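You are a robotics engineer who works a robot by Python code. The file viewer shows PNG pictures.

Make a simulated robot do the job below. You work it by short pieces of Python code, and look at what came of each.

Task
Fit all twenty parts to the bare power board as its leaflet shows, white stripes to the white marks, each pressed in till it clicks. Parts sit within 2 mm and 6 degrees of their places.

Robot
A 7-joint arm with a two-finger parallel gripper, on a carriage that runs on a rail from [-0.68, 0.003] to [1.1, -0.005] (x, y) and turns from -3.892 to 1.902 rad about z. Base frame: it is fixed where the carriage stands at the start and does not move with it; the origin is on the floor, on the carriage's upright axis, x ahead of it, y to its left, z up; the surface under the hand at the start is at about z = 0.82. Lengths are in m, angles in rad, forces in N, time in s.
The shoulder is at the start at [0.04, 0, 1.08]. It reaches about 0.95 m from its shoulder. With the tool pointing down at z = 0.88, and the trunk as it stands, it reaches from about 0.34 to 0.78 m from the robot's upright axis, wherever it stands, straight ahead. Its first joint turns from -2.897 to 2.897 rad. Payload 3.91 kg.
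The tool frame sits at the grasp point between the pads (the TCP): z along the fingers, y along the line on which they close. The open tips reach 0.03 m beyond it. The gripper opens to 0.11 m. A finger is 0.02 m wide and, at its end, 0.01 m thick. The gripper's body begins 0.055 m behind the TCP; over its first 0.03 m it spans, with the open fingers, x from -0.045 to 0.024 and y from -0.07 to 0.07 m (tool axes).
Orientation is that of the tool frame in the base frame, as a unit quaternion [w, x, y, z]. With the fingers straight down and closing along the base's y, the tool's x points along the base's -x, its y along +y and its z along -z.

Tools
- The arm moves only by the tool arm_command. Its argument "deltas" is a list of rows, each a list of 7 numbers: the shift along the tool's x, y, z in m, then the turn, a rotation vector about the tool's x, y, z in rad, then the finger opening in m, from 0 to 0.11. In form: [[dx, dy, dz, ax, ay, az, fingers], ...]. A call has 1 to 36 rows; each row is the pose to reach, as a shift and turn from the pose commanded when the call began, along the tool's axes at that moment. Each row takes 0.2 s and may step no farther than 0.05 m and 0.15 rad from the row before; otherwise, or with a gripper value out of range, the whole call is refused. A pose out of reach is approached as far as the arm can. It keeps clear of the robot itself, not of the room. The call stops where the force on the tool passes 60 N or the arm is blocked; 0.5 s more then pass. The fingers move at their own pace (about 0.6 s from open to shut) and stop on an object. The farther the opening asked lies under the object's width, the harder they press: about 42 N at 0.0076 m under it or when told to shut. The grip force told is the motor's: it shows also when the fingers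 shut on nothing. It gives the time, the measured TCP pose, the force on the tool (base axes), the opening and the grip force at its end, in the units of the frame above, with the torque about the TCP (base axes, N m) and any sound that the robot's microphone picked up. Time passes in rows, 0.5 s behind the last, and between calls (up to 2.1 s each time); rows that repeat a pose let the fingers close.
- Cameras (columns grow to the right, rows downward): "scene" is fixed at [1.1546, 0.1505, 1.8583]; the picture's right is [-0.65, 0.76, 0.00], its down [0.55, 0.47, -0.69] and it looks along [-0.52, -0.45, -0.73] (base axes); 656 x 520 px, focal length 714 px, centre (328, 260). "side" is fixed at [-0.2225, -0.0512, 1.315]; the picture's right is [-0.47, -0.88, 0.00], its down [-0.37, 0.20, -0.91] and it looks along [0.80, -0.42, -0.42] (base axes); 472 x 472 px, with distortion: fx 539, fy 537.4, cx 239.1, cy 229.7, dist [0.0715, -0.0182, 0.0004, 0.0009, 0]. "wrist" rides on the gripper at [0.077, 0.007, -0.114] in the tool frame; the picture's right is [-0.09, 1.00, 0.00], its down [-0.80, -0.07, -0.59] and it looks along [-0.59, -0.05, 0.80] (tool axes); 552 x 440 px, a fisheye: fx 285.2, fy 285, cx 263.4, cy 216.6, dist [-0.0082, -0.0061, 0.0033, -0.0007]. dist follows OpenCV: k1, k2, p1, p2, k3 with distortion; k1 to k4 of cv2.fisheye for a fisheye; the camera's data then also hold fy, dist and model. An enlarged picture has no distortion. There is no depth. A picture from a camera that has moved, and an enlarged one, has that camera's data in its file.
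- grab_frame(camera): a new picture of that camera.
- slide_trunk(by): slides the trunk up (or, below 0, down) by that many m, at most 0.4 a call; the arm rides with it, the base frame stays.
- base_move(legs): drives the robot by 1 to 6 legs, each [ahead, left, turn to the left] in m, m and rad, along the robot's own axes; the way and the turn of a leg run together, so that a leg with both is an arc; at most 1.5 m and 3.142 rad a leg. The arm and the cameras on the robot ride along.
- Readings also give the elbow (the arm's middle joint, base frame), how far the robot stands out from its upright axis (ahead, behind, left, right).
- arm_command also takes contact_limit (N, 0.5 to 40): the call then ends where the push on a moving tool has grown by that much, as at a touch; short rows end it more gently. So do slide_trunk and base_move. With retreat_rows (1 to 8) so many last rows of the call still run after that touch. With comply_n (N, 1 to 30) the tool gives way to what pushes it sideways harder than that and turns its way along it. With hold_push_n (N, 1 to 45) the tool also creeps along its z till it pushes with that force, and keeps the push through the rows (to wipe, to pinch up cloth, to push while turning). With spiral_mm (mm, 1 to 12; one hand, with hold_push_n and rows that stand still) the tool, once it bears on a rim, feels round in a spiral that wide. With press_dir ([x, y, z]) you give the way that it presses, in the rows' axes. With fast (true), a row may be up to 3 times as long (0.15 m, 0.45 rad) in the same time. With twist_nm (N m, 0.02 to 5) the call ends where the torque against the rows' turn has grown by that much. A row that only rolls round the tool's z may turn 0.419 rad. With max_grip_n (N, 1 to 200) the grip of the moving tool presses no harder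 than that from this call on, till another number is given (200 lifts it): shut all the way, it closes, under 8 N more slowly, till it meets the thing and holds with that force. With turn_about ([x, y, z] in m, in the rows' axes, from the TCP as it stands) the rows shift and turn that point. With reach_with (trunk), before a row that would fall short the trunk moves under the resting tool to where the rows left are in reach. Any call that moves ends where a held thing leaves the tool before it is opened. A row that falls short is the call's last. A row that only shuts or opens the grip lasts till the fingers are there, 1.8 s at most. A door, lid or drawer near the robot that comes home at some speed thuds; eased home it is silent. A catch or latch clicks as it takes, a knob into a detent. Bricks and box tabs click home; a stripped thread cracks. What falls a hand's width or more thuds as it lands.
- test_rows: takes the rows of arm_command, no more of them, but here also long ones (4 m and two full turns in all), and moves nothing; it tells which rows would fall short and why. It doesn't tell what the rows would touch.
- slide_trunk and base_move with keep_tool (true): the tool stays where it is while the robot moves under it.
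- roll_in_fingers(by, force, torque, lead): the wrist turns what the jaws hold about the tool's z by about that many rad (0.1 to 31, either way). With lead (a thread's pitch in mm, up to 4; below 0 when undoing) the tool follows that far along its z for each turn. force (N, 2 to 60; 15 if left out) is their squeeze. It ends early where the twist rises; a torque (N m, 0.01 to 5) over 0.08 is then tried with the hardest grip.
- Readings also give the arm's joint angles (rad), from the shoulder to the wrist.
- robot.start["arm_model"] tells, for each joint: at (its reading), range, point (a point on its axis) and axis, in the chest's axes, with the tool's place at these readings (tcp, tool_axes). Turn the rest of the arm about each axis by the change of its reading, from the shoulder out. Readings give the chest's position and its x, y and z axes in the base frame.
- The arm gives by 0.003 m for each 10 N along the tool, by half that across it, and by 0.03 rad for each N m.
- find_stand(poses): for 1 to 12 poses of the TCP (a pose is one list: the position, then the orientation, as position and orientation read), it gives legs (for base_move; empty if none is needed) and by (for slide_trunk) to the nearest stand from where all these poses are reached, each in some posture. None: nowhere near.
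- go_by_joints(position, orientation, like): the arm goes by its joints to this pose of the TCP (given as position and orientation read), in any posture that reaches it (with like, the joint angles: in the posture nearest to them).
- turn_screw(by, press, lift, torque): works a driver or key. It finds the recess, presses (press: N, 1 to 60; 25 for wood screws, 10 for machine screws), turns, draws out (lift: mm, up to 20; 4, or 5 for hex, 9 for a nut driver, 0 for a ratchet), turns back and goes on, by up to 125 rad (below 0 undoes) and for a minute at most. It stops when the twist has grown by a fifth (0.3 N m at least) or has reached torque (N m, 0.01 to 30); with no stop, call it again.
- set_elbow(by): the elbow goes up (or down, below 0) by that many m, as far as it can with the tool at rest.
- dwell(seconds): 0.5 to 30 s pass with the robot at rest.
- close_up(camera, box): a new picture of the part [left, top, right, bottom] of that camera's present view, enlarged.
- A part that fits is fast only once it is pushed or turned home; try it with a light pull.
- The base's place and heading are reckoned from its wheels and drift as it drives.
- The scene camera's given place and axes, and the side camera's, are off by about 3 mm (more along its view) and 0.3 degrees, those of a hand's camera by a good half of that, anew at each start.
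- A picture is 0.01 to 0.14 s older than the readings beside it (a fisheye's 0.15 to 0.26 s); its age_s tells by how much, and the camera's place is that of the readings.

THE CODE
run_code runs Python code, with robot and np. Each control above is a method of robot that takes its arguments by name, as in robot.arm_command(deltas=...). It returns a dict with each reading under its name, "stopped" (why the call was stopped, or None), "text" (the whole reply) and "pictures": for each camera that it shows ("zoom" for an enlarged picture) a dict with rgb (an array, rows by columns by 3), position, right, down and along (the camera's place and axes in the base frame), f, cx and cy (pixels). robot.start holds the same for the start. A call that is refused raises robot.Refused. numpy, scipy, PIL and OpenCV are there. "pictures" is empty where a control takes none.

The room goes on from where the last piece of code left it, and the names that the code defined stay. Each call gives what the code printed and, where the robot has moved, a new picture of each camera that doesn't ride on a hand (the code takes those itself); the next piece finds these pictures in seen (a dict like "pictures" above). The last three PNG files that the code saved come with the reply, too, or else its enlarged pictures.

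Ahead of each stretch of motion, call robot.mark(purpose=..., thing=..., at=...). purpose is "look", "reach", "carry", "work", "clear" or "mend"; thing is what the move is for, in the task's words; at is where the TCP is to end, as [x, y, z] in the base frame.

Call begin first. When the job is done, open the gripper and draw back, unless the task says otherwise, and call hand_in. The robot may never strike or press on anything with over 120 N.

Request:
begin()

```text
The code runs in /workdir/runs/start0.
time: 0.0
position: [0.2101, -0.4134, 1.1249]
orientation: [0.0, 0.0, 1.0, 0.0]
ft_force: [-0.3, -1.5, 0.3]
moment: [0.04, -0.01, 0.0]
gripper_width: 0.1102
grasp_force: 0.0
joint angles: [1.134, 0.178, -0.052, 1.827, 0.01, 1.138, -1.19]
elbow: [0.084, -0.0924, 1.4481]
trunk travel left (down, up): [-0.525, 0.065]
robot x, y, heading: [0.0008, -0.0016, 0.002]
stands out: [1.31, 0.891, 0.235, 0.483]
chest position: [0.0006, -0.0002, 1.0813]
chest axes: [[1.0, 0.0, 0.0], [0.0, 1.0, 0.0], [0.0, 0.0, 1.0]]
at 0 s; pictures: scene, side
```

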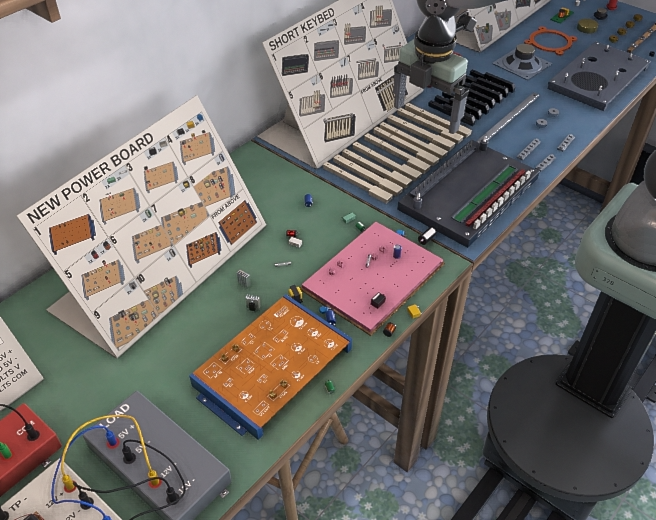

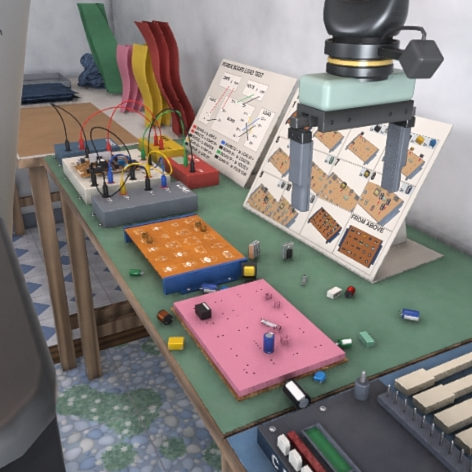

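```python
import numpy as np, cv2, json
from PIL import Image
print(robot.start.keys())
for k,v in robot.start.items():
    if k not in('pictures',): print(k, v)
for c,p in robot.start['pictures'].items():
    print(c,{k:(v if k!='rgb' else v.shape) for k,v in p.items()})
def save(p,name):
    Image.fromarray(p['rgb'] if isinstance(p,dict) else p).save(name)
r=robot.close_up(camera='scene',box=[10,85,280,365])
print(r['text'])
print({k:(v if k!='rgb' else v.shape) for k,v in r['pictures']['zoom'].items()})
save(r['pictures']['zoom'],'a.png')
r=robot.close_up(camera='scene',box=[180,180,460,445])
save(r['pictures']['zoom'],'b.png')
r=robot.grab_frame(camera='wrist')
print(r['text'])
print({k:(v if k!='rgb' else v.shape) for k,v in r['pictures']['wrist'].items()})
save(r['pictures']['wrist'],'c.png')
```

```text
dict_keys(['stopped', 'text', 'time', 'position', 'orientation', 'ft_force', 'moment', 'gripper_width', 'grasp_force', 'joint angles', 'elbow', 'trunk travel left (down, up)', 'robot x, y, heading', 'stands out', 'chest position', 'chest axes', 'pictures', 'arm_model'])
stopped None
text time: 0.0
position: [0.2101, -0.4134, 1.1249]
orientation: [0.0, 0.0, 1.0, 0.0]
ft_force: [-0.3, -1.5, 0.3]
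moment: [0.04, -0.01, 0.0]
gripper_width: 0.1102
grasp_force: 0.0
joint angles: [1.134, 0.178, -0.052, 1.827, 0.01, 1.138, -1.19]
elbow: [0.084, -0.0924, 1.4481]
trunk travel left (down, up): [-0.525, 0.065]
robot x, y, heading: [0.0008, -0.0016, 0.002]
stands out: [1.31, 0.891, 0.235, 0.483]
chest position: [0.0006, -0.0002, 1.0813]
chest axes: [[1.0, 0.0, 0.0], [0.0, 1.0, 0.0], [0.0, 0.0, 1.0]]
time 0.0
position [0.2101, -0.4134, 1.1249]
orientation [0.0, 0.0, 1.0, 0.0]
ft_force [-0.3, -1.5, 0.3]
moment [0.04, -0.01, 0.0]
gripper_width 0.1102
grasp_force 0.0
joint angles [1.134, 0.178, -0.052, 1.827, 0.01, 1.138, -1.19]
elbow [0.084, -0.0924, 1.4481]
trunk travel left (down, up) [-0.525, 0.065]
robot x, y, heading [0.0008, -0.0016, 0.002]
stands out [1.31, 0.891, 0.235, 0.483]
chest position [0.0006, -0.0002, 1.0813]
chest axes [[1.0, 0.0, 0.0], [0.0, 1.0, 0.0], [0.0, 0.0, 1.0]]
arm_model {'at': [1.13446, 0.17767, -0.05288, 1.82649, 0.0103, 1.13761, -1.19084], 'range': [[-2.86234, 2.86234], [-1.46608, 2.05949], [-2.56563, 2.56563], [0.03491, 2.56563], [-2.86234, 2.86234], [-2.00713, 2.00713], [-3.00197, 3.00197]], 'point': [[0.04, 0.0, -0.16], [0.04, 0.0, 0.0], [0.0485, -0.0183, 0.1122], [0.0823, -0.0954, 0.3674], [0.1273, -0.2071, 0.3533], [0.2097, -0.4134, 0.2506], [0.2097, -0.4134, 0.1806]], 'axis': [[0.0, 0.0, -1.0], [0.9063, 0.4226, 0.0], [0.0747, -0.1601, 0.9843], [0.927, 0.3749, -0.0093], [0.3366, -0.8429, -0.4197], [0.9287, 0.3709, 0.0001], [0.0001, 0.0, -1.0]], 'slides': [False, False, False, False, False, False, False], 'tcp': [0.2097, -0.4134, 0.0456], 'tool_axes': [[-1.0, 0.0001, -0.0001], [0.0001, 1.0, 0.0], [0.0001, 0.0, -1.0]]}
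scene {'position': array([1.1546, 0.1505, 1.8583]), 'right': array([-0.6487,  0.7611,  0.    ]), 'down': array([ 0.553 ,  0.4713, -0.6871]), 'along': array([-0.5229, -0.4457, -0.7266]), 'f': 714.3, 'cx': 328.0, 'cy': 260.0, 'age_s': 0.027, 'rgb': (520, 656, 3)}
wrist {'position': array([ 0.1331, -0.4059,  1.24  ]), 'right': array([8.740e-02, 9.962e-01, 3.000e-04]), 'down': array([ 0.8011, -0.0704,  0.5943]), 'along': array([ 0.592 , -0.0517, -0.8043]), 'f': 285.2, 'cx': 263.4, 'cy': 216.6, 'fy': 285.0, 'dist': array([-0.0082, -0.0061,  0.0033, -0.0007]), 'model': 'fisheye', 'age_s': 0.189, 'rgb': (440, 552, 3)}
side {'position': array([-0.2225, -0.0512,  1.315 ]), 'right': array([-0.4672, -0.8841,  0.    ]), 'down': array([-0.3728,  0.197 , -0.9068]), 'along': array([ 0.8017, -0.4236, -0.4216]), 'f': 539.0, 'cx': 239.1, 'cy': 229.7, 'fy': 537.4, 'dist': array([ 0.0715, -0.0182,  0.0004,  0.0009,  0.    ]), 'model': 'radial', 'age_s': 0.039, 'rgb': (472, 472, 3)}
1.86 times; it has an f, cx and cy of its own
{'position': array([1.1546, 0.1505, 1.8583]), 'right': array([-0.6487,  0.7611,  0.    ]), 'down': array([ 0.553 ,  0.4713, -0.6871]), 'along': array([-0.5229, -0.4457, -0.7266]), 'f': 1326.6, 'cx': 609.1, 'cy': 325.0, 'age_s': 0.027, 'rgb': (520, 656, 3)}
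taken
{'position': array([ 0.1331, -0.4059,  1.24  ]), 'right': array([8.740e-02, 9.962e-01, 3.000e-04]), 'down': array([ 0.8011, -0.0704,  0.5943]), 'along': array([ 0.592 , -0.0517, -0.8043]), 'f': 285.2, 'cx': 263.4, 'cy': 216.6, 'fy': 285.0, 'dist': array([-0.0082, -0.0061,  0.0033, -0.0007]), 'model': 'fisheye', 'age_s': 0.189, 'rgb': (440, 552, 3)}
at 0 s; pictures: a.png, b.png, c.png
```

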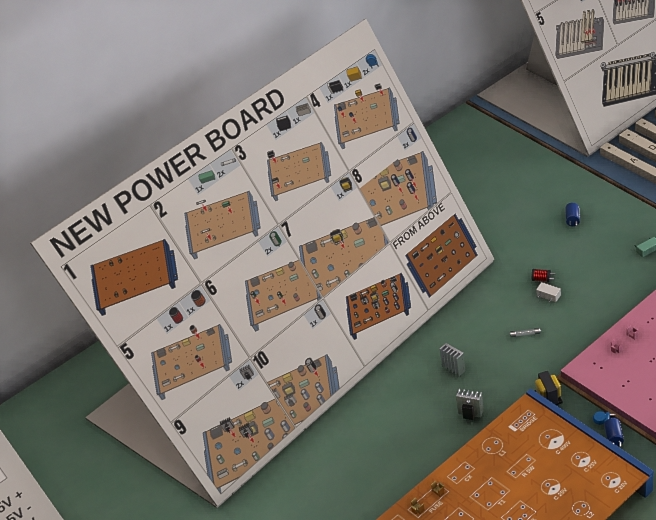

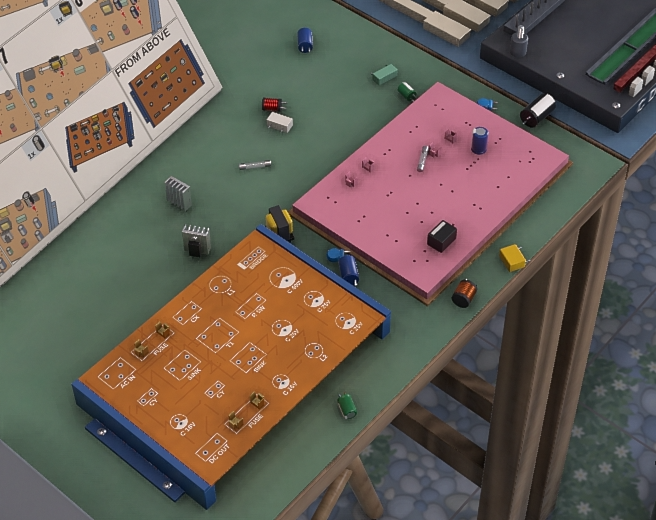

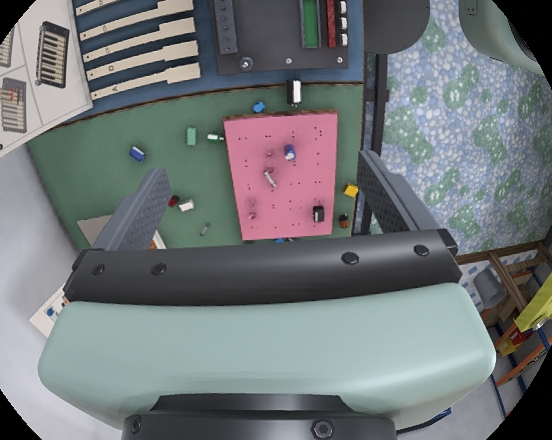

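```python
def zoom(cam,box,name=None):
    r=robot.close_up(camera=cam,box=list(box))
    p=r['pictures']['zoom']
    if name: save(p,name)
    return p
zoom('scene',[20,170,130,260],'a.png')
zoom('scene',[120,100,230,190],'b.png')
zoom('scene',[160,185,270,275],'c.png')
```

```text
at 0 s; pictures: a.png, b.png, c.png
```

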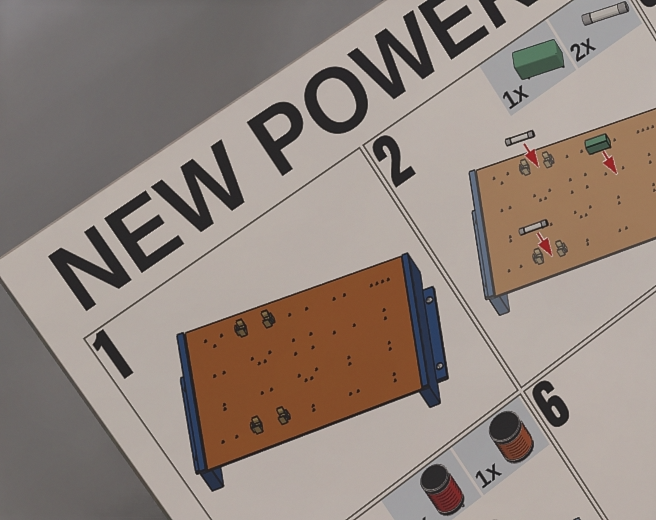

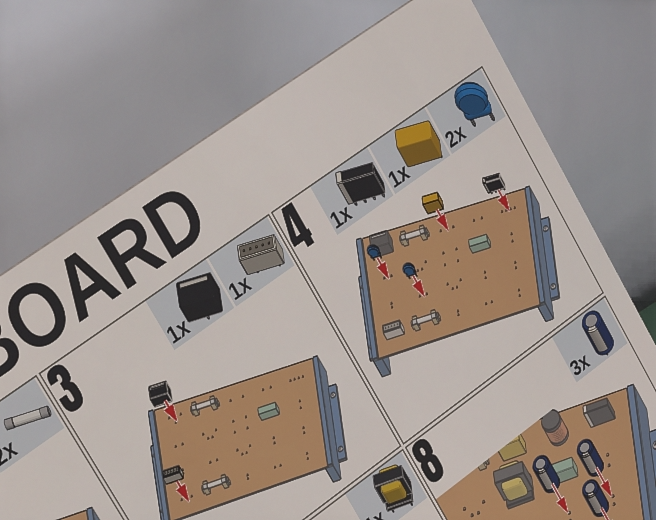

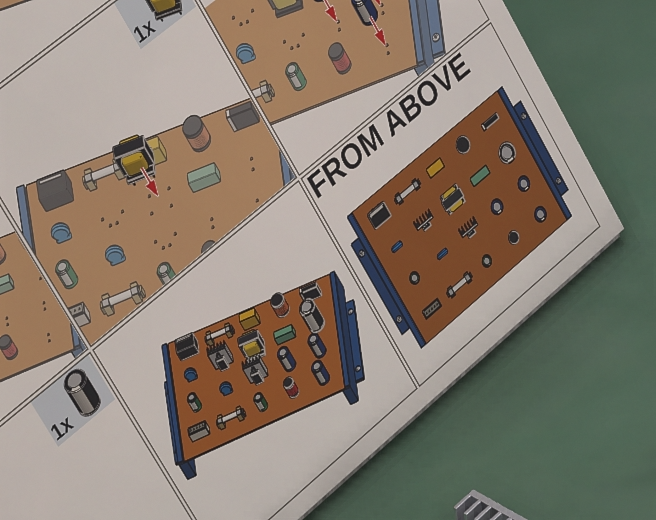

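```python
def mosaic(cam,box,S=6.0):
    # returns picture dict with pinhole data, scale S
    base=robot.start['pictures'][cam] if cam!='wrist' else None
    H,W=base['rgb'].shape[:2]
    w,h=W/S,H/S
    l,t,r,b=box
    f=base['f']*S
    out=np.zeros((int((b-t)*S),int((r-l)*S),3),np.uint8)
    cx=(base['cx']-l)*S; cy=(base['cy']-t)*S
    for y in np.arange(t,b,h-4):
        for x in np.arange(l,r,w-4):
            x0=min(x,W-w); y0=min(y,H-h)
            p=robot.close_up(camera=cam,box=[x0,y0,x0+w,y0+h])['pictures']['zoom']
            s=f/p['f']
            M=np.array([[s,0,cx-s*p['cx']],[0,s,cy-s*p['cy']]])
            wimg=cv2.warpAffine(p['rgb'],M,(out.shape[1],out.shape[0]),flags=cv2.INTER_CUBIC)
            m=cv2.warpAffine(np.pad(np.ones((H-6,W-6),np.uint8),3),M,(out.shape[1],out.shape[0]),flags=cv2.INTER_NEAREST)
            out[m>0]=wimg[m>0]
    d={k:p[k] for k in('position','right','down','along')}
    d.update(f=f,cx=cx,cy=cy,rgb=out)
    return d
import time
t=time.time()
L=mosaic('scene',[10,85,280,365])
print(time.time()-t, L['rgb'].shape)
# leaflet corners in scene px
src=np.array([[17,214],[197,95],[266,225],[118,357]],float)
src=(src-[10,85])*6
Wd,Hd=1800,1300
Hm=cv2.getPerspectiveTransform(src.astype(np.float32),np.array([[0,0],[Wd,0],[Wd,Hd],[0,Hd]],np.float32))
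leaf=cv2.warpPerspective(L['rgb'],Hm,(Wd,Hd),flags=cv2.INTER_CUBIC)
save(leaf,'leaf.png')
```

```text
10.320348501205444 (1680, 1620, 3)
at 0 s; pictures: leaf.png
```

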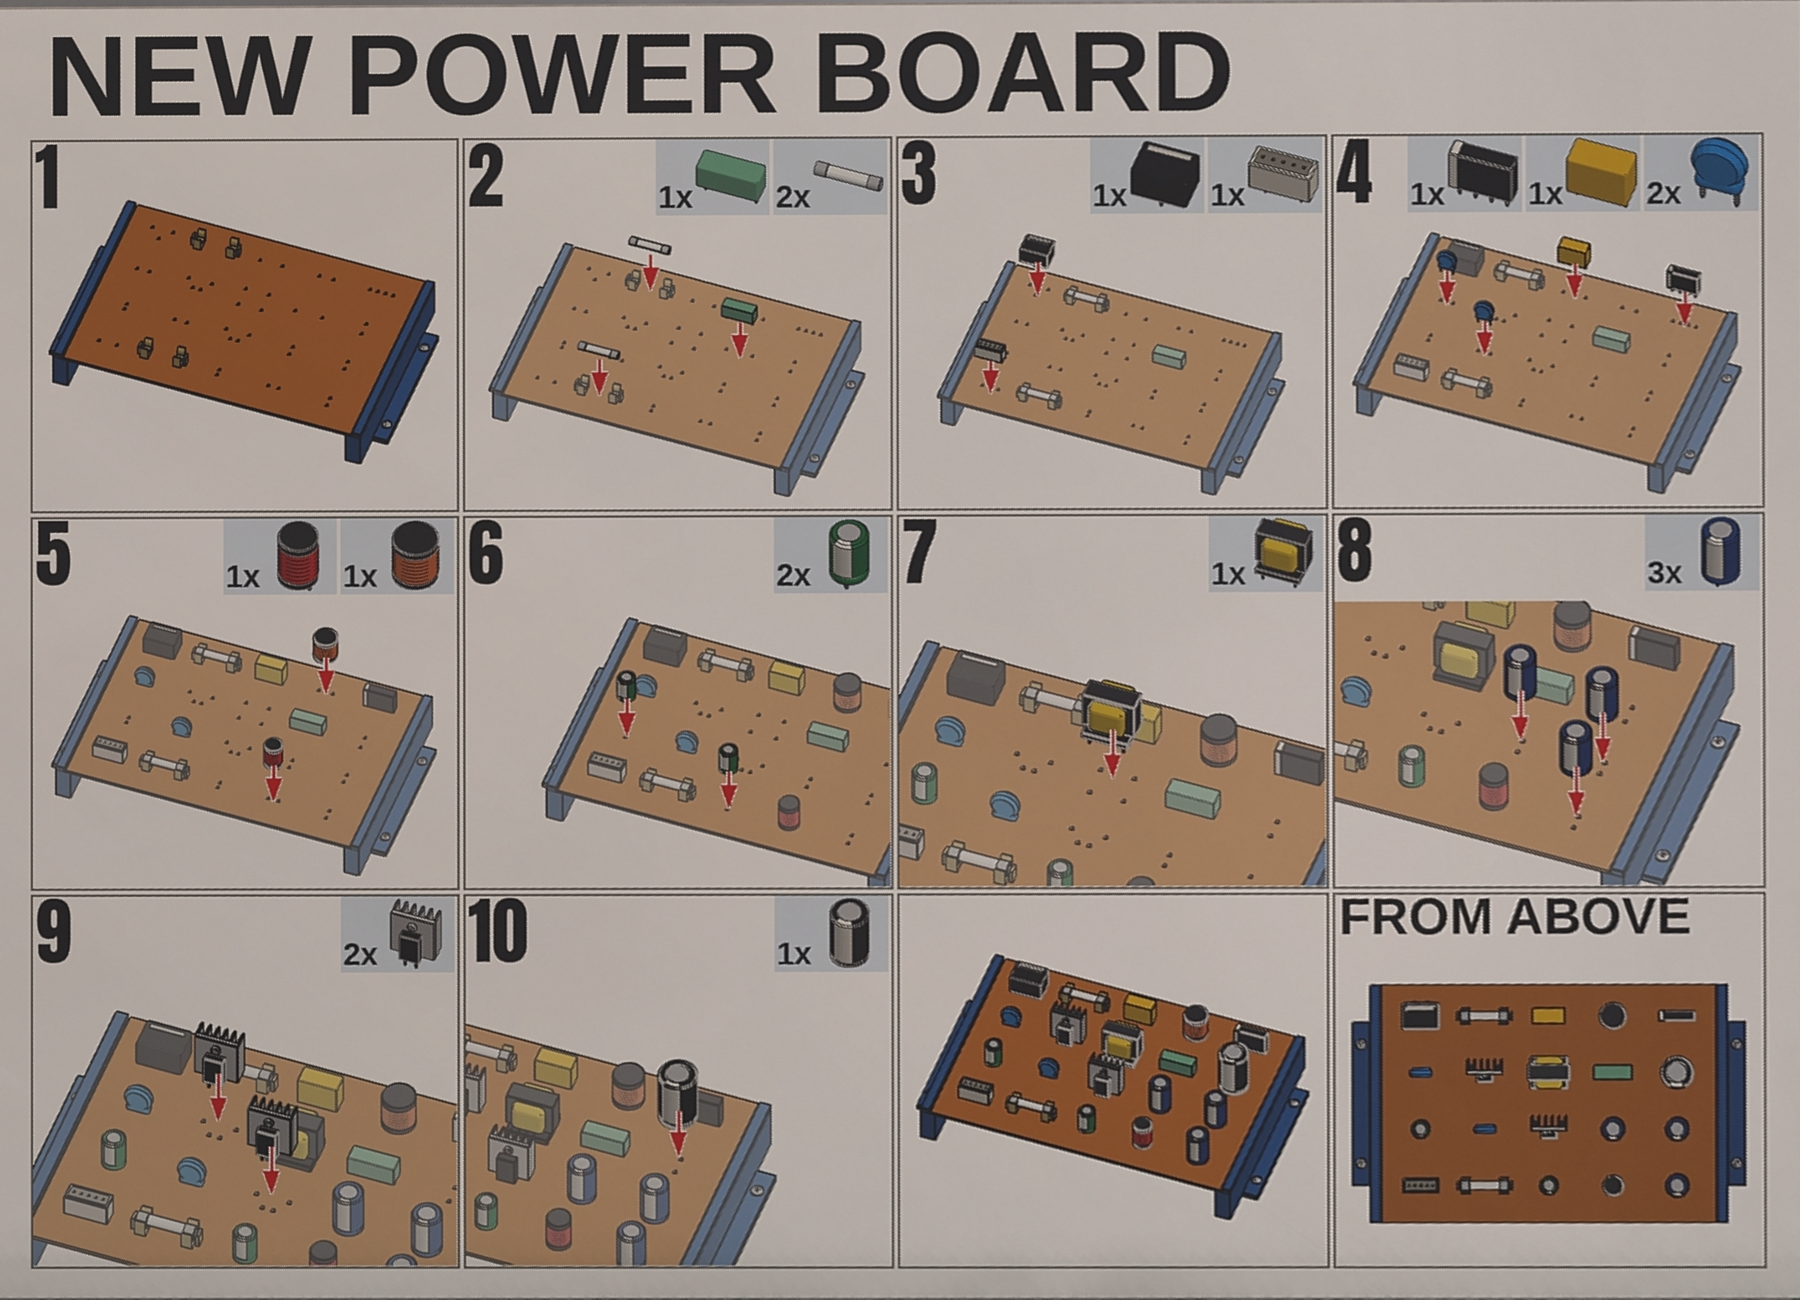

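```python
SC=mosaic('scene',[180,180,460,445])
save(SC,'sc.png')
SD=mosaic('side',[110,205,435,420])
save(SD,'sd.png')
print(SC['rgb'].shape,SD['rgb'].shape)
```

```text
(1590, 1680, 3) (1290, 1950, 3)
at 0 s; pictures: sc.png, sd.png
```

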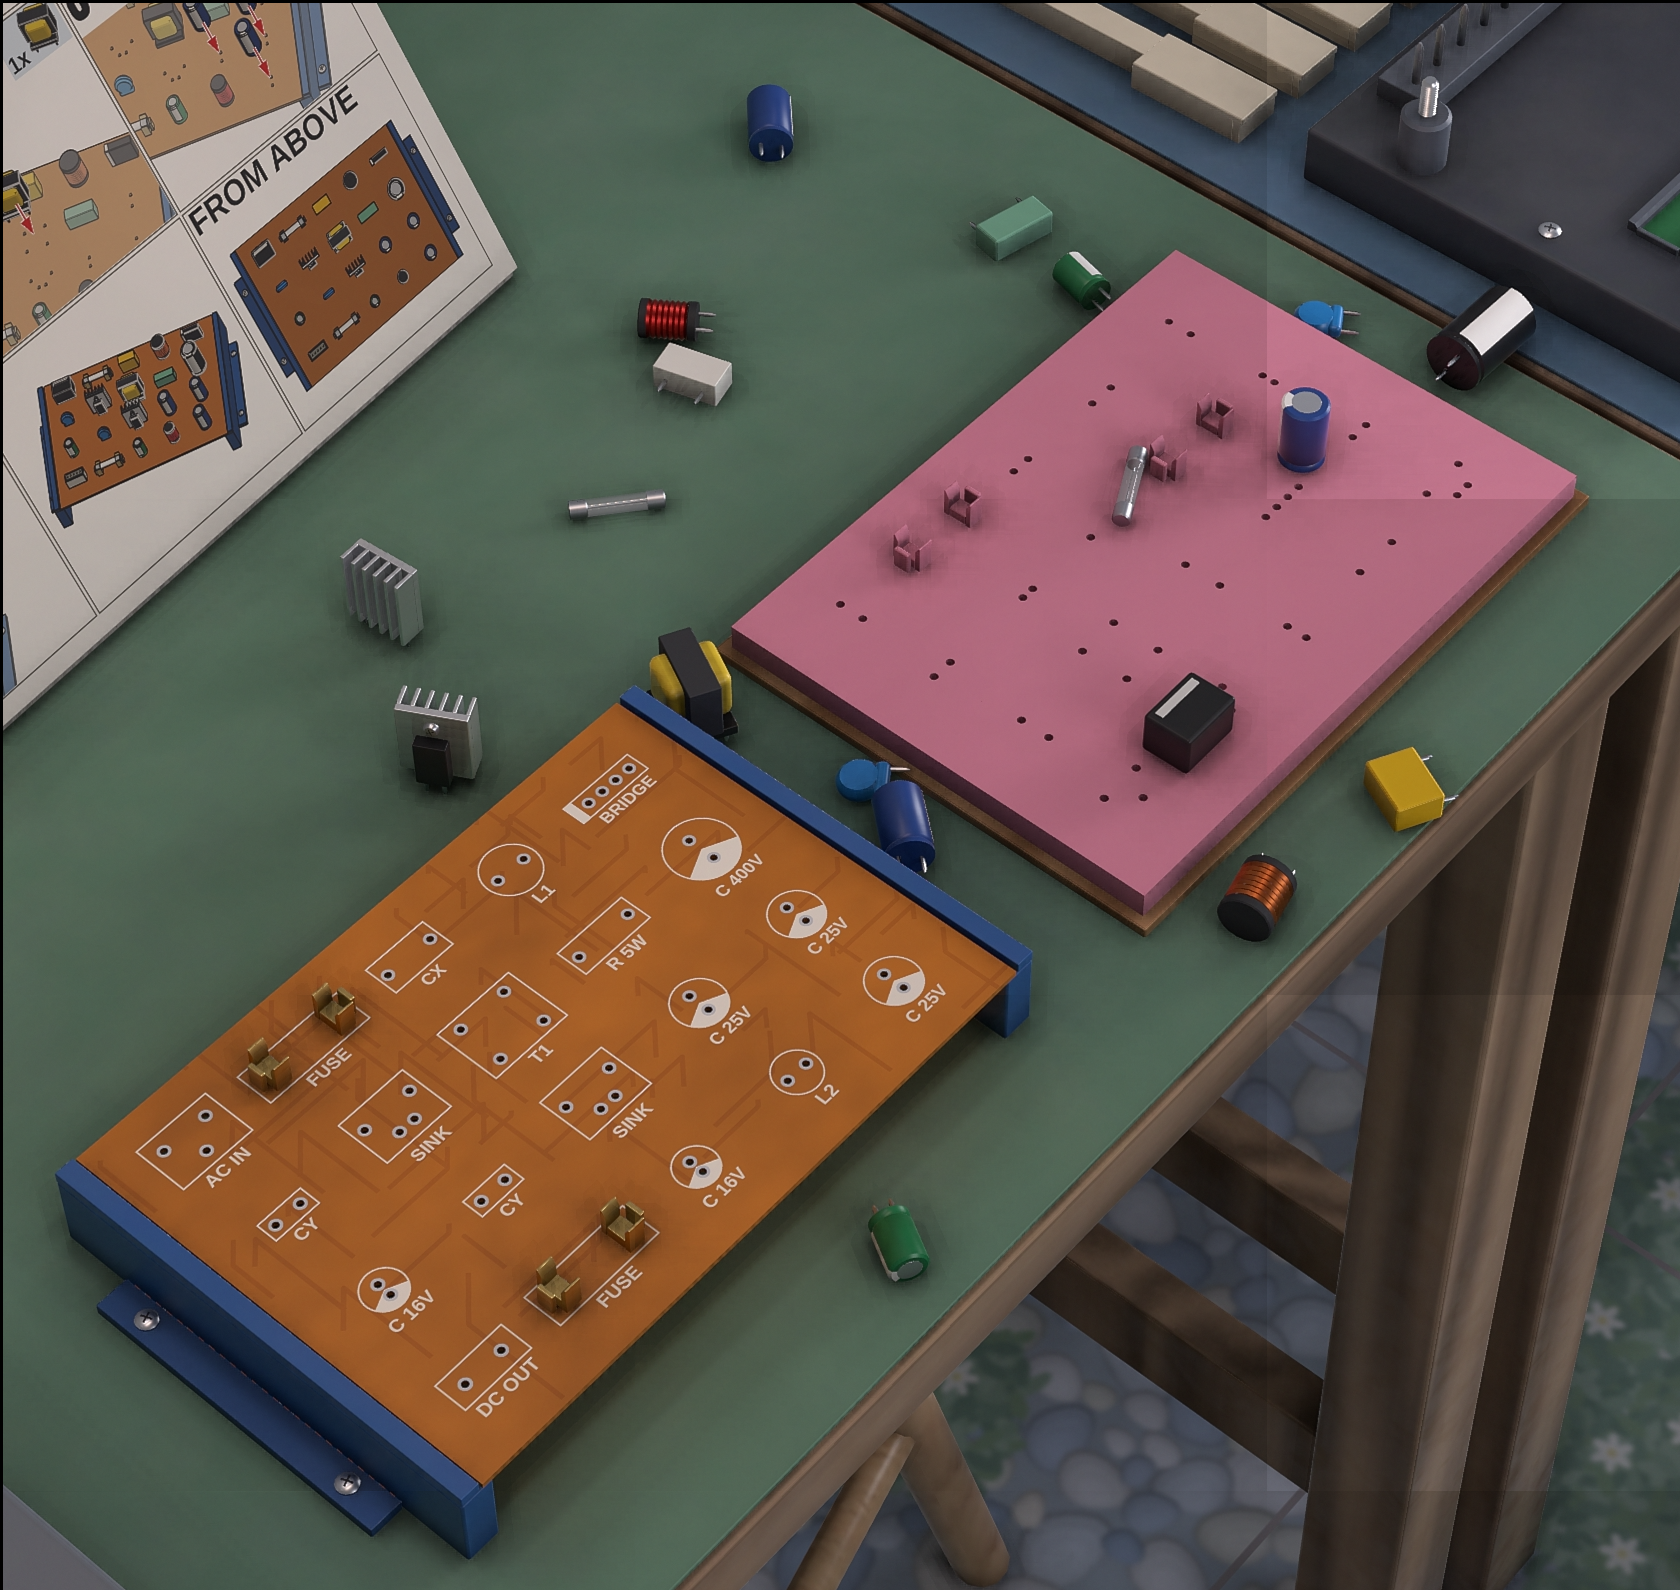

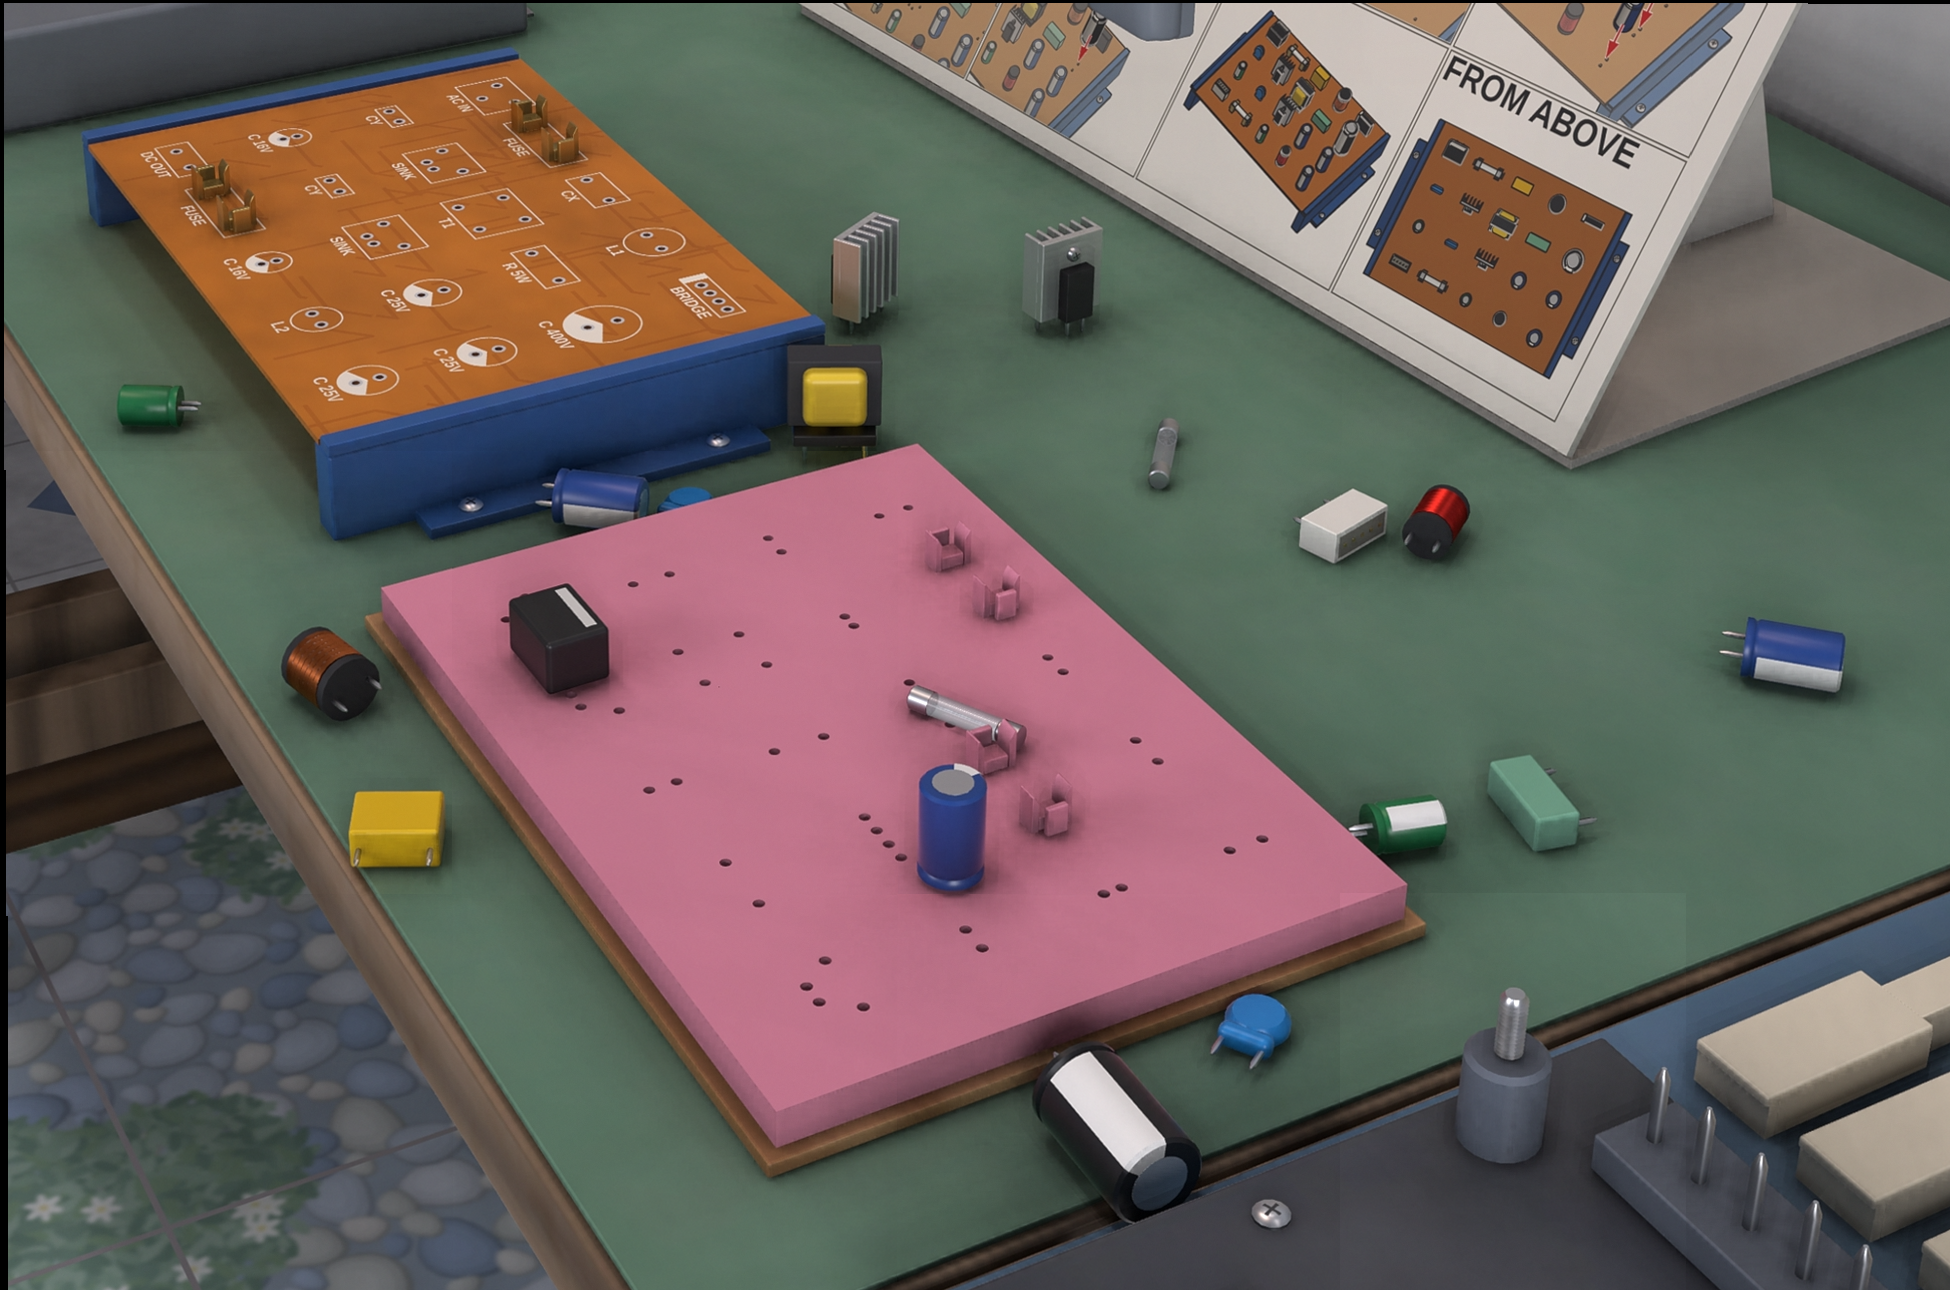

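```python
A=mosaic('scene',[0,0,656,520],S=3.0); save(A,'a.png')
B=mosaic('side',[0,0,472,472],S=3.0); save(B,'b.png')
p=zoom('wrist',[100,50,400,290],'c.png')
print({k:(v if k!='rgb' else v.shape) for k,v in p.items()})
```

```text
{'position': array([ 0.1331, -0.4059,  1.24  ]), 'right': array([8.740e-02, 9.962e-01, 3.000e-04]), 'down': array([ 0.8011, -0.0704,  0.5943]), 'along': array([ 0.592 , -0.0517, -0.8043]), 'f': 405.7, 'cx': 307.1, 'cy': 371.8, 'age_s': 0.189, 'rgb': (552, 552, 3)}
at 0 s; pictures: a.png, b.png, c.png
```

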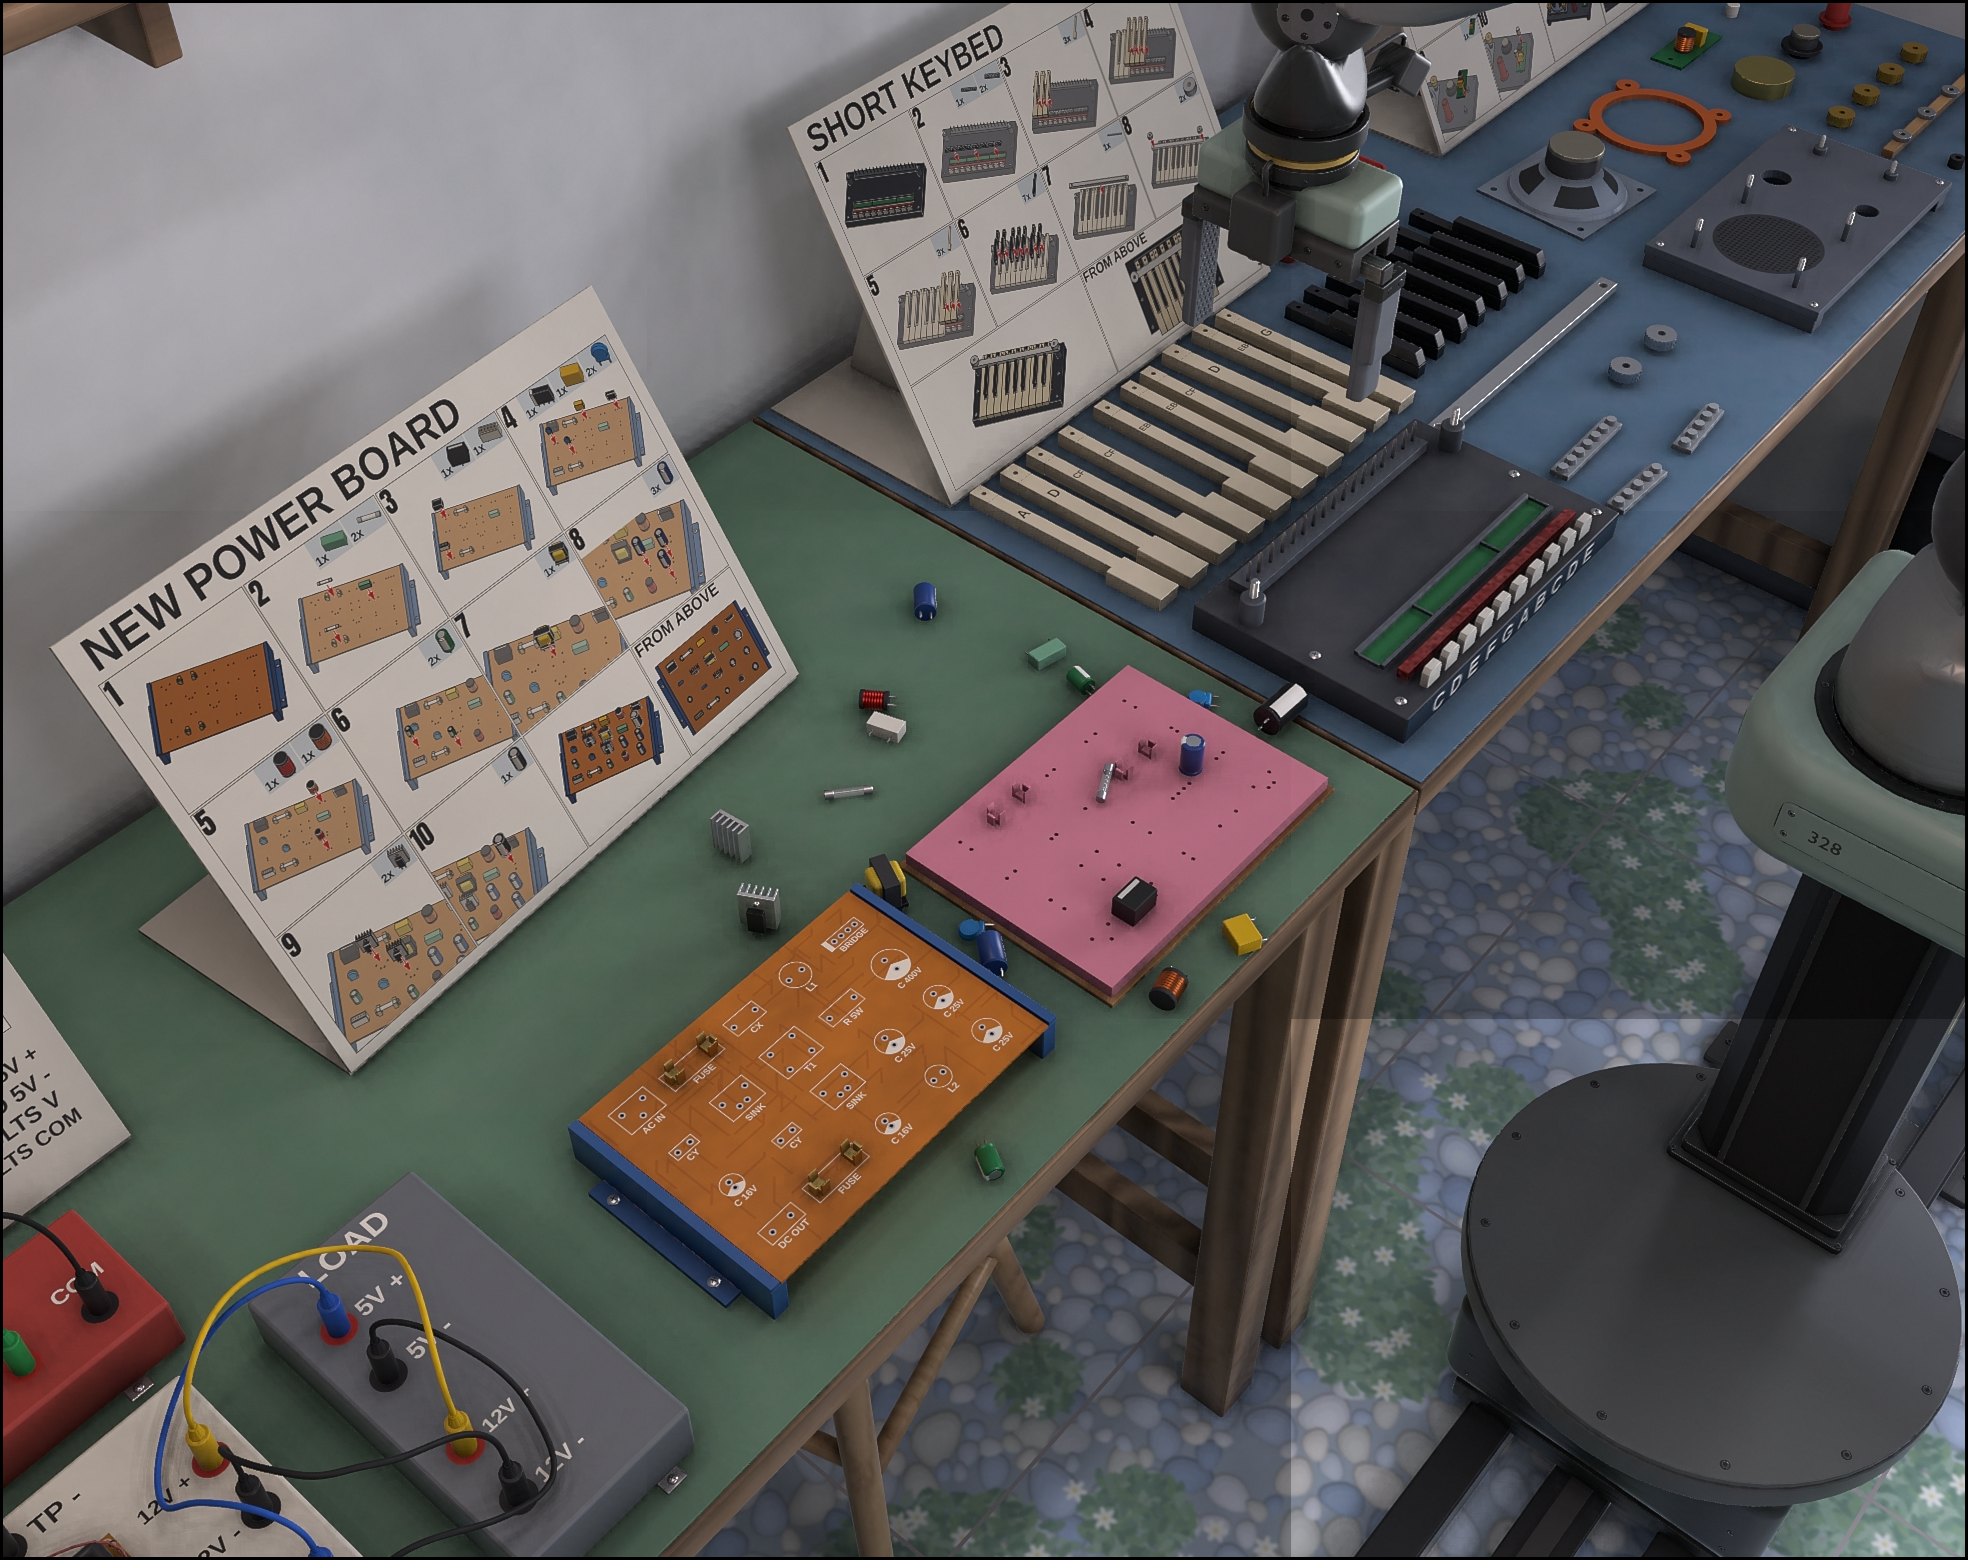

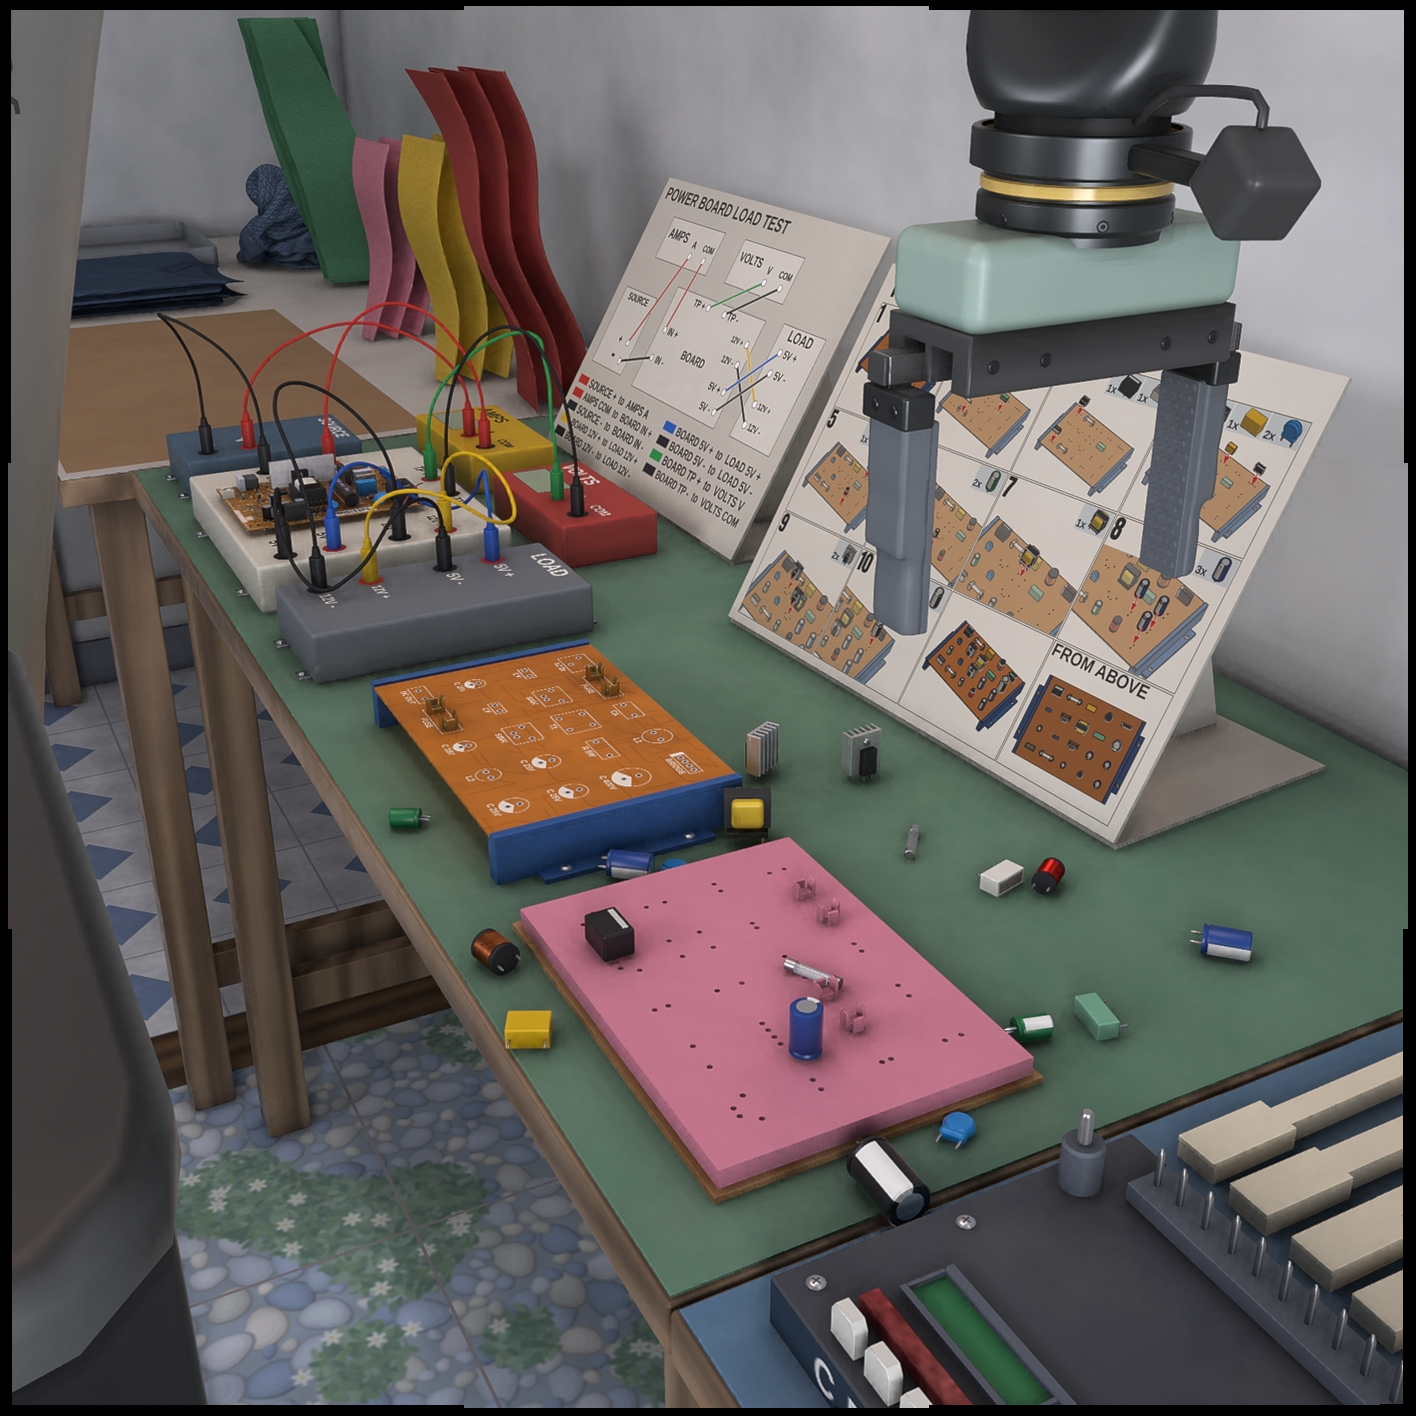

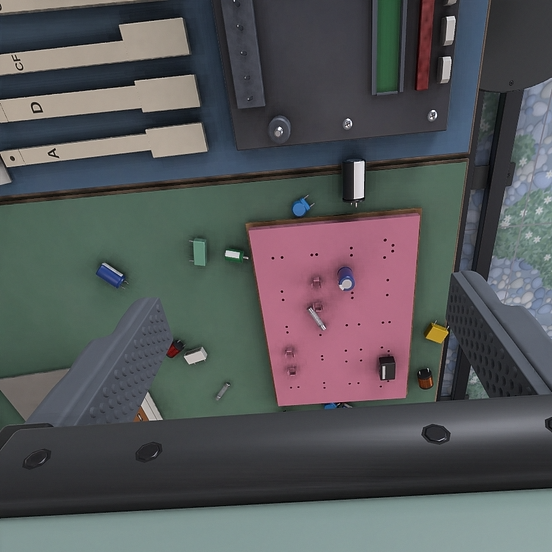

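```python
G1=mosaic('scene',[385,0,495,150]); save(G1,'a.png')
G2=mosaic('side',[275,0,450,225]); save(G2,'b.png')
p=zoom('wrist',[110,155,190,235],'c.png')
print({k:(v if k!='rgb' else v.shape) for k,v in p.items()})
```

```text
{'position': array([ 0.1331, -0.4059,  1.24  ]), 'right': array([8.740e-02, 9.962e-01, 3.000e-04]), 'down': array([ 0.8011, -0.0704,  0.5943]), 'along': array([ 0.592 , -0.0517, -0.8043]), 'f': 1594.6, 'cx': 972.6, 'cy': 414.0, 'age_s': 0.189, 'rgb': (552, 552, 3)}
at 0 s; pictures: a.png, b.png, c.png
```

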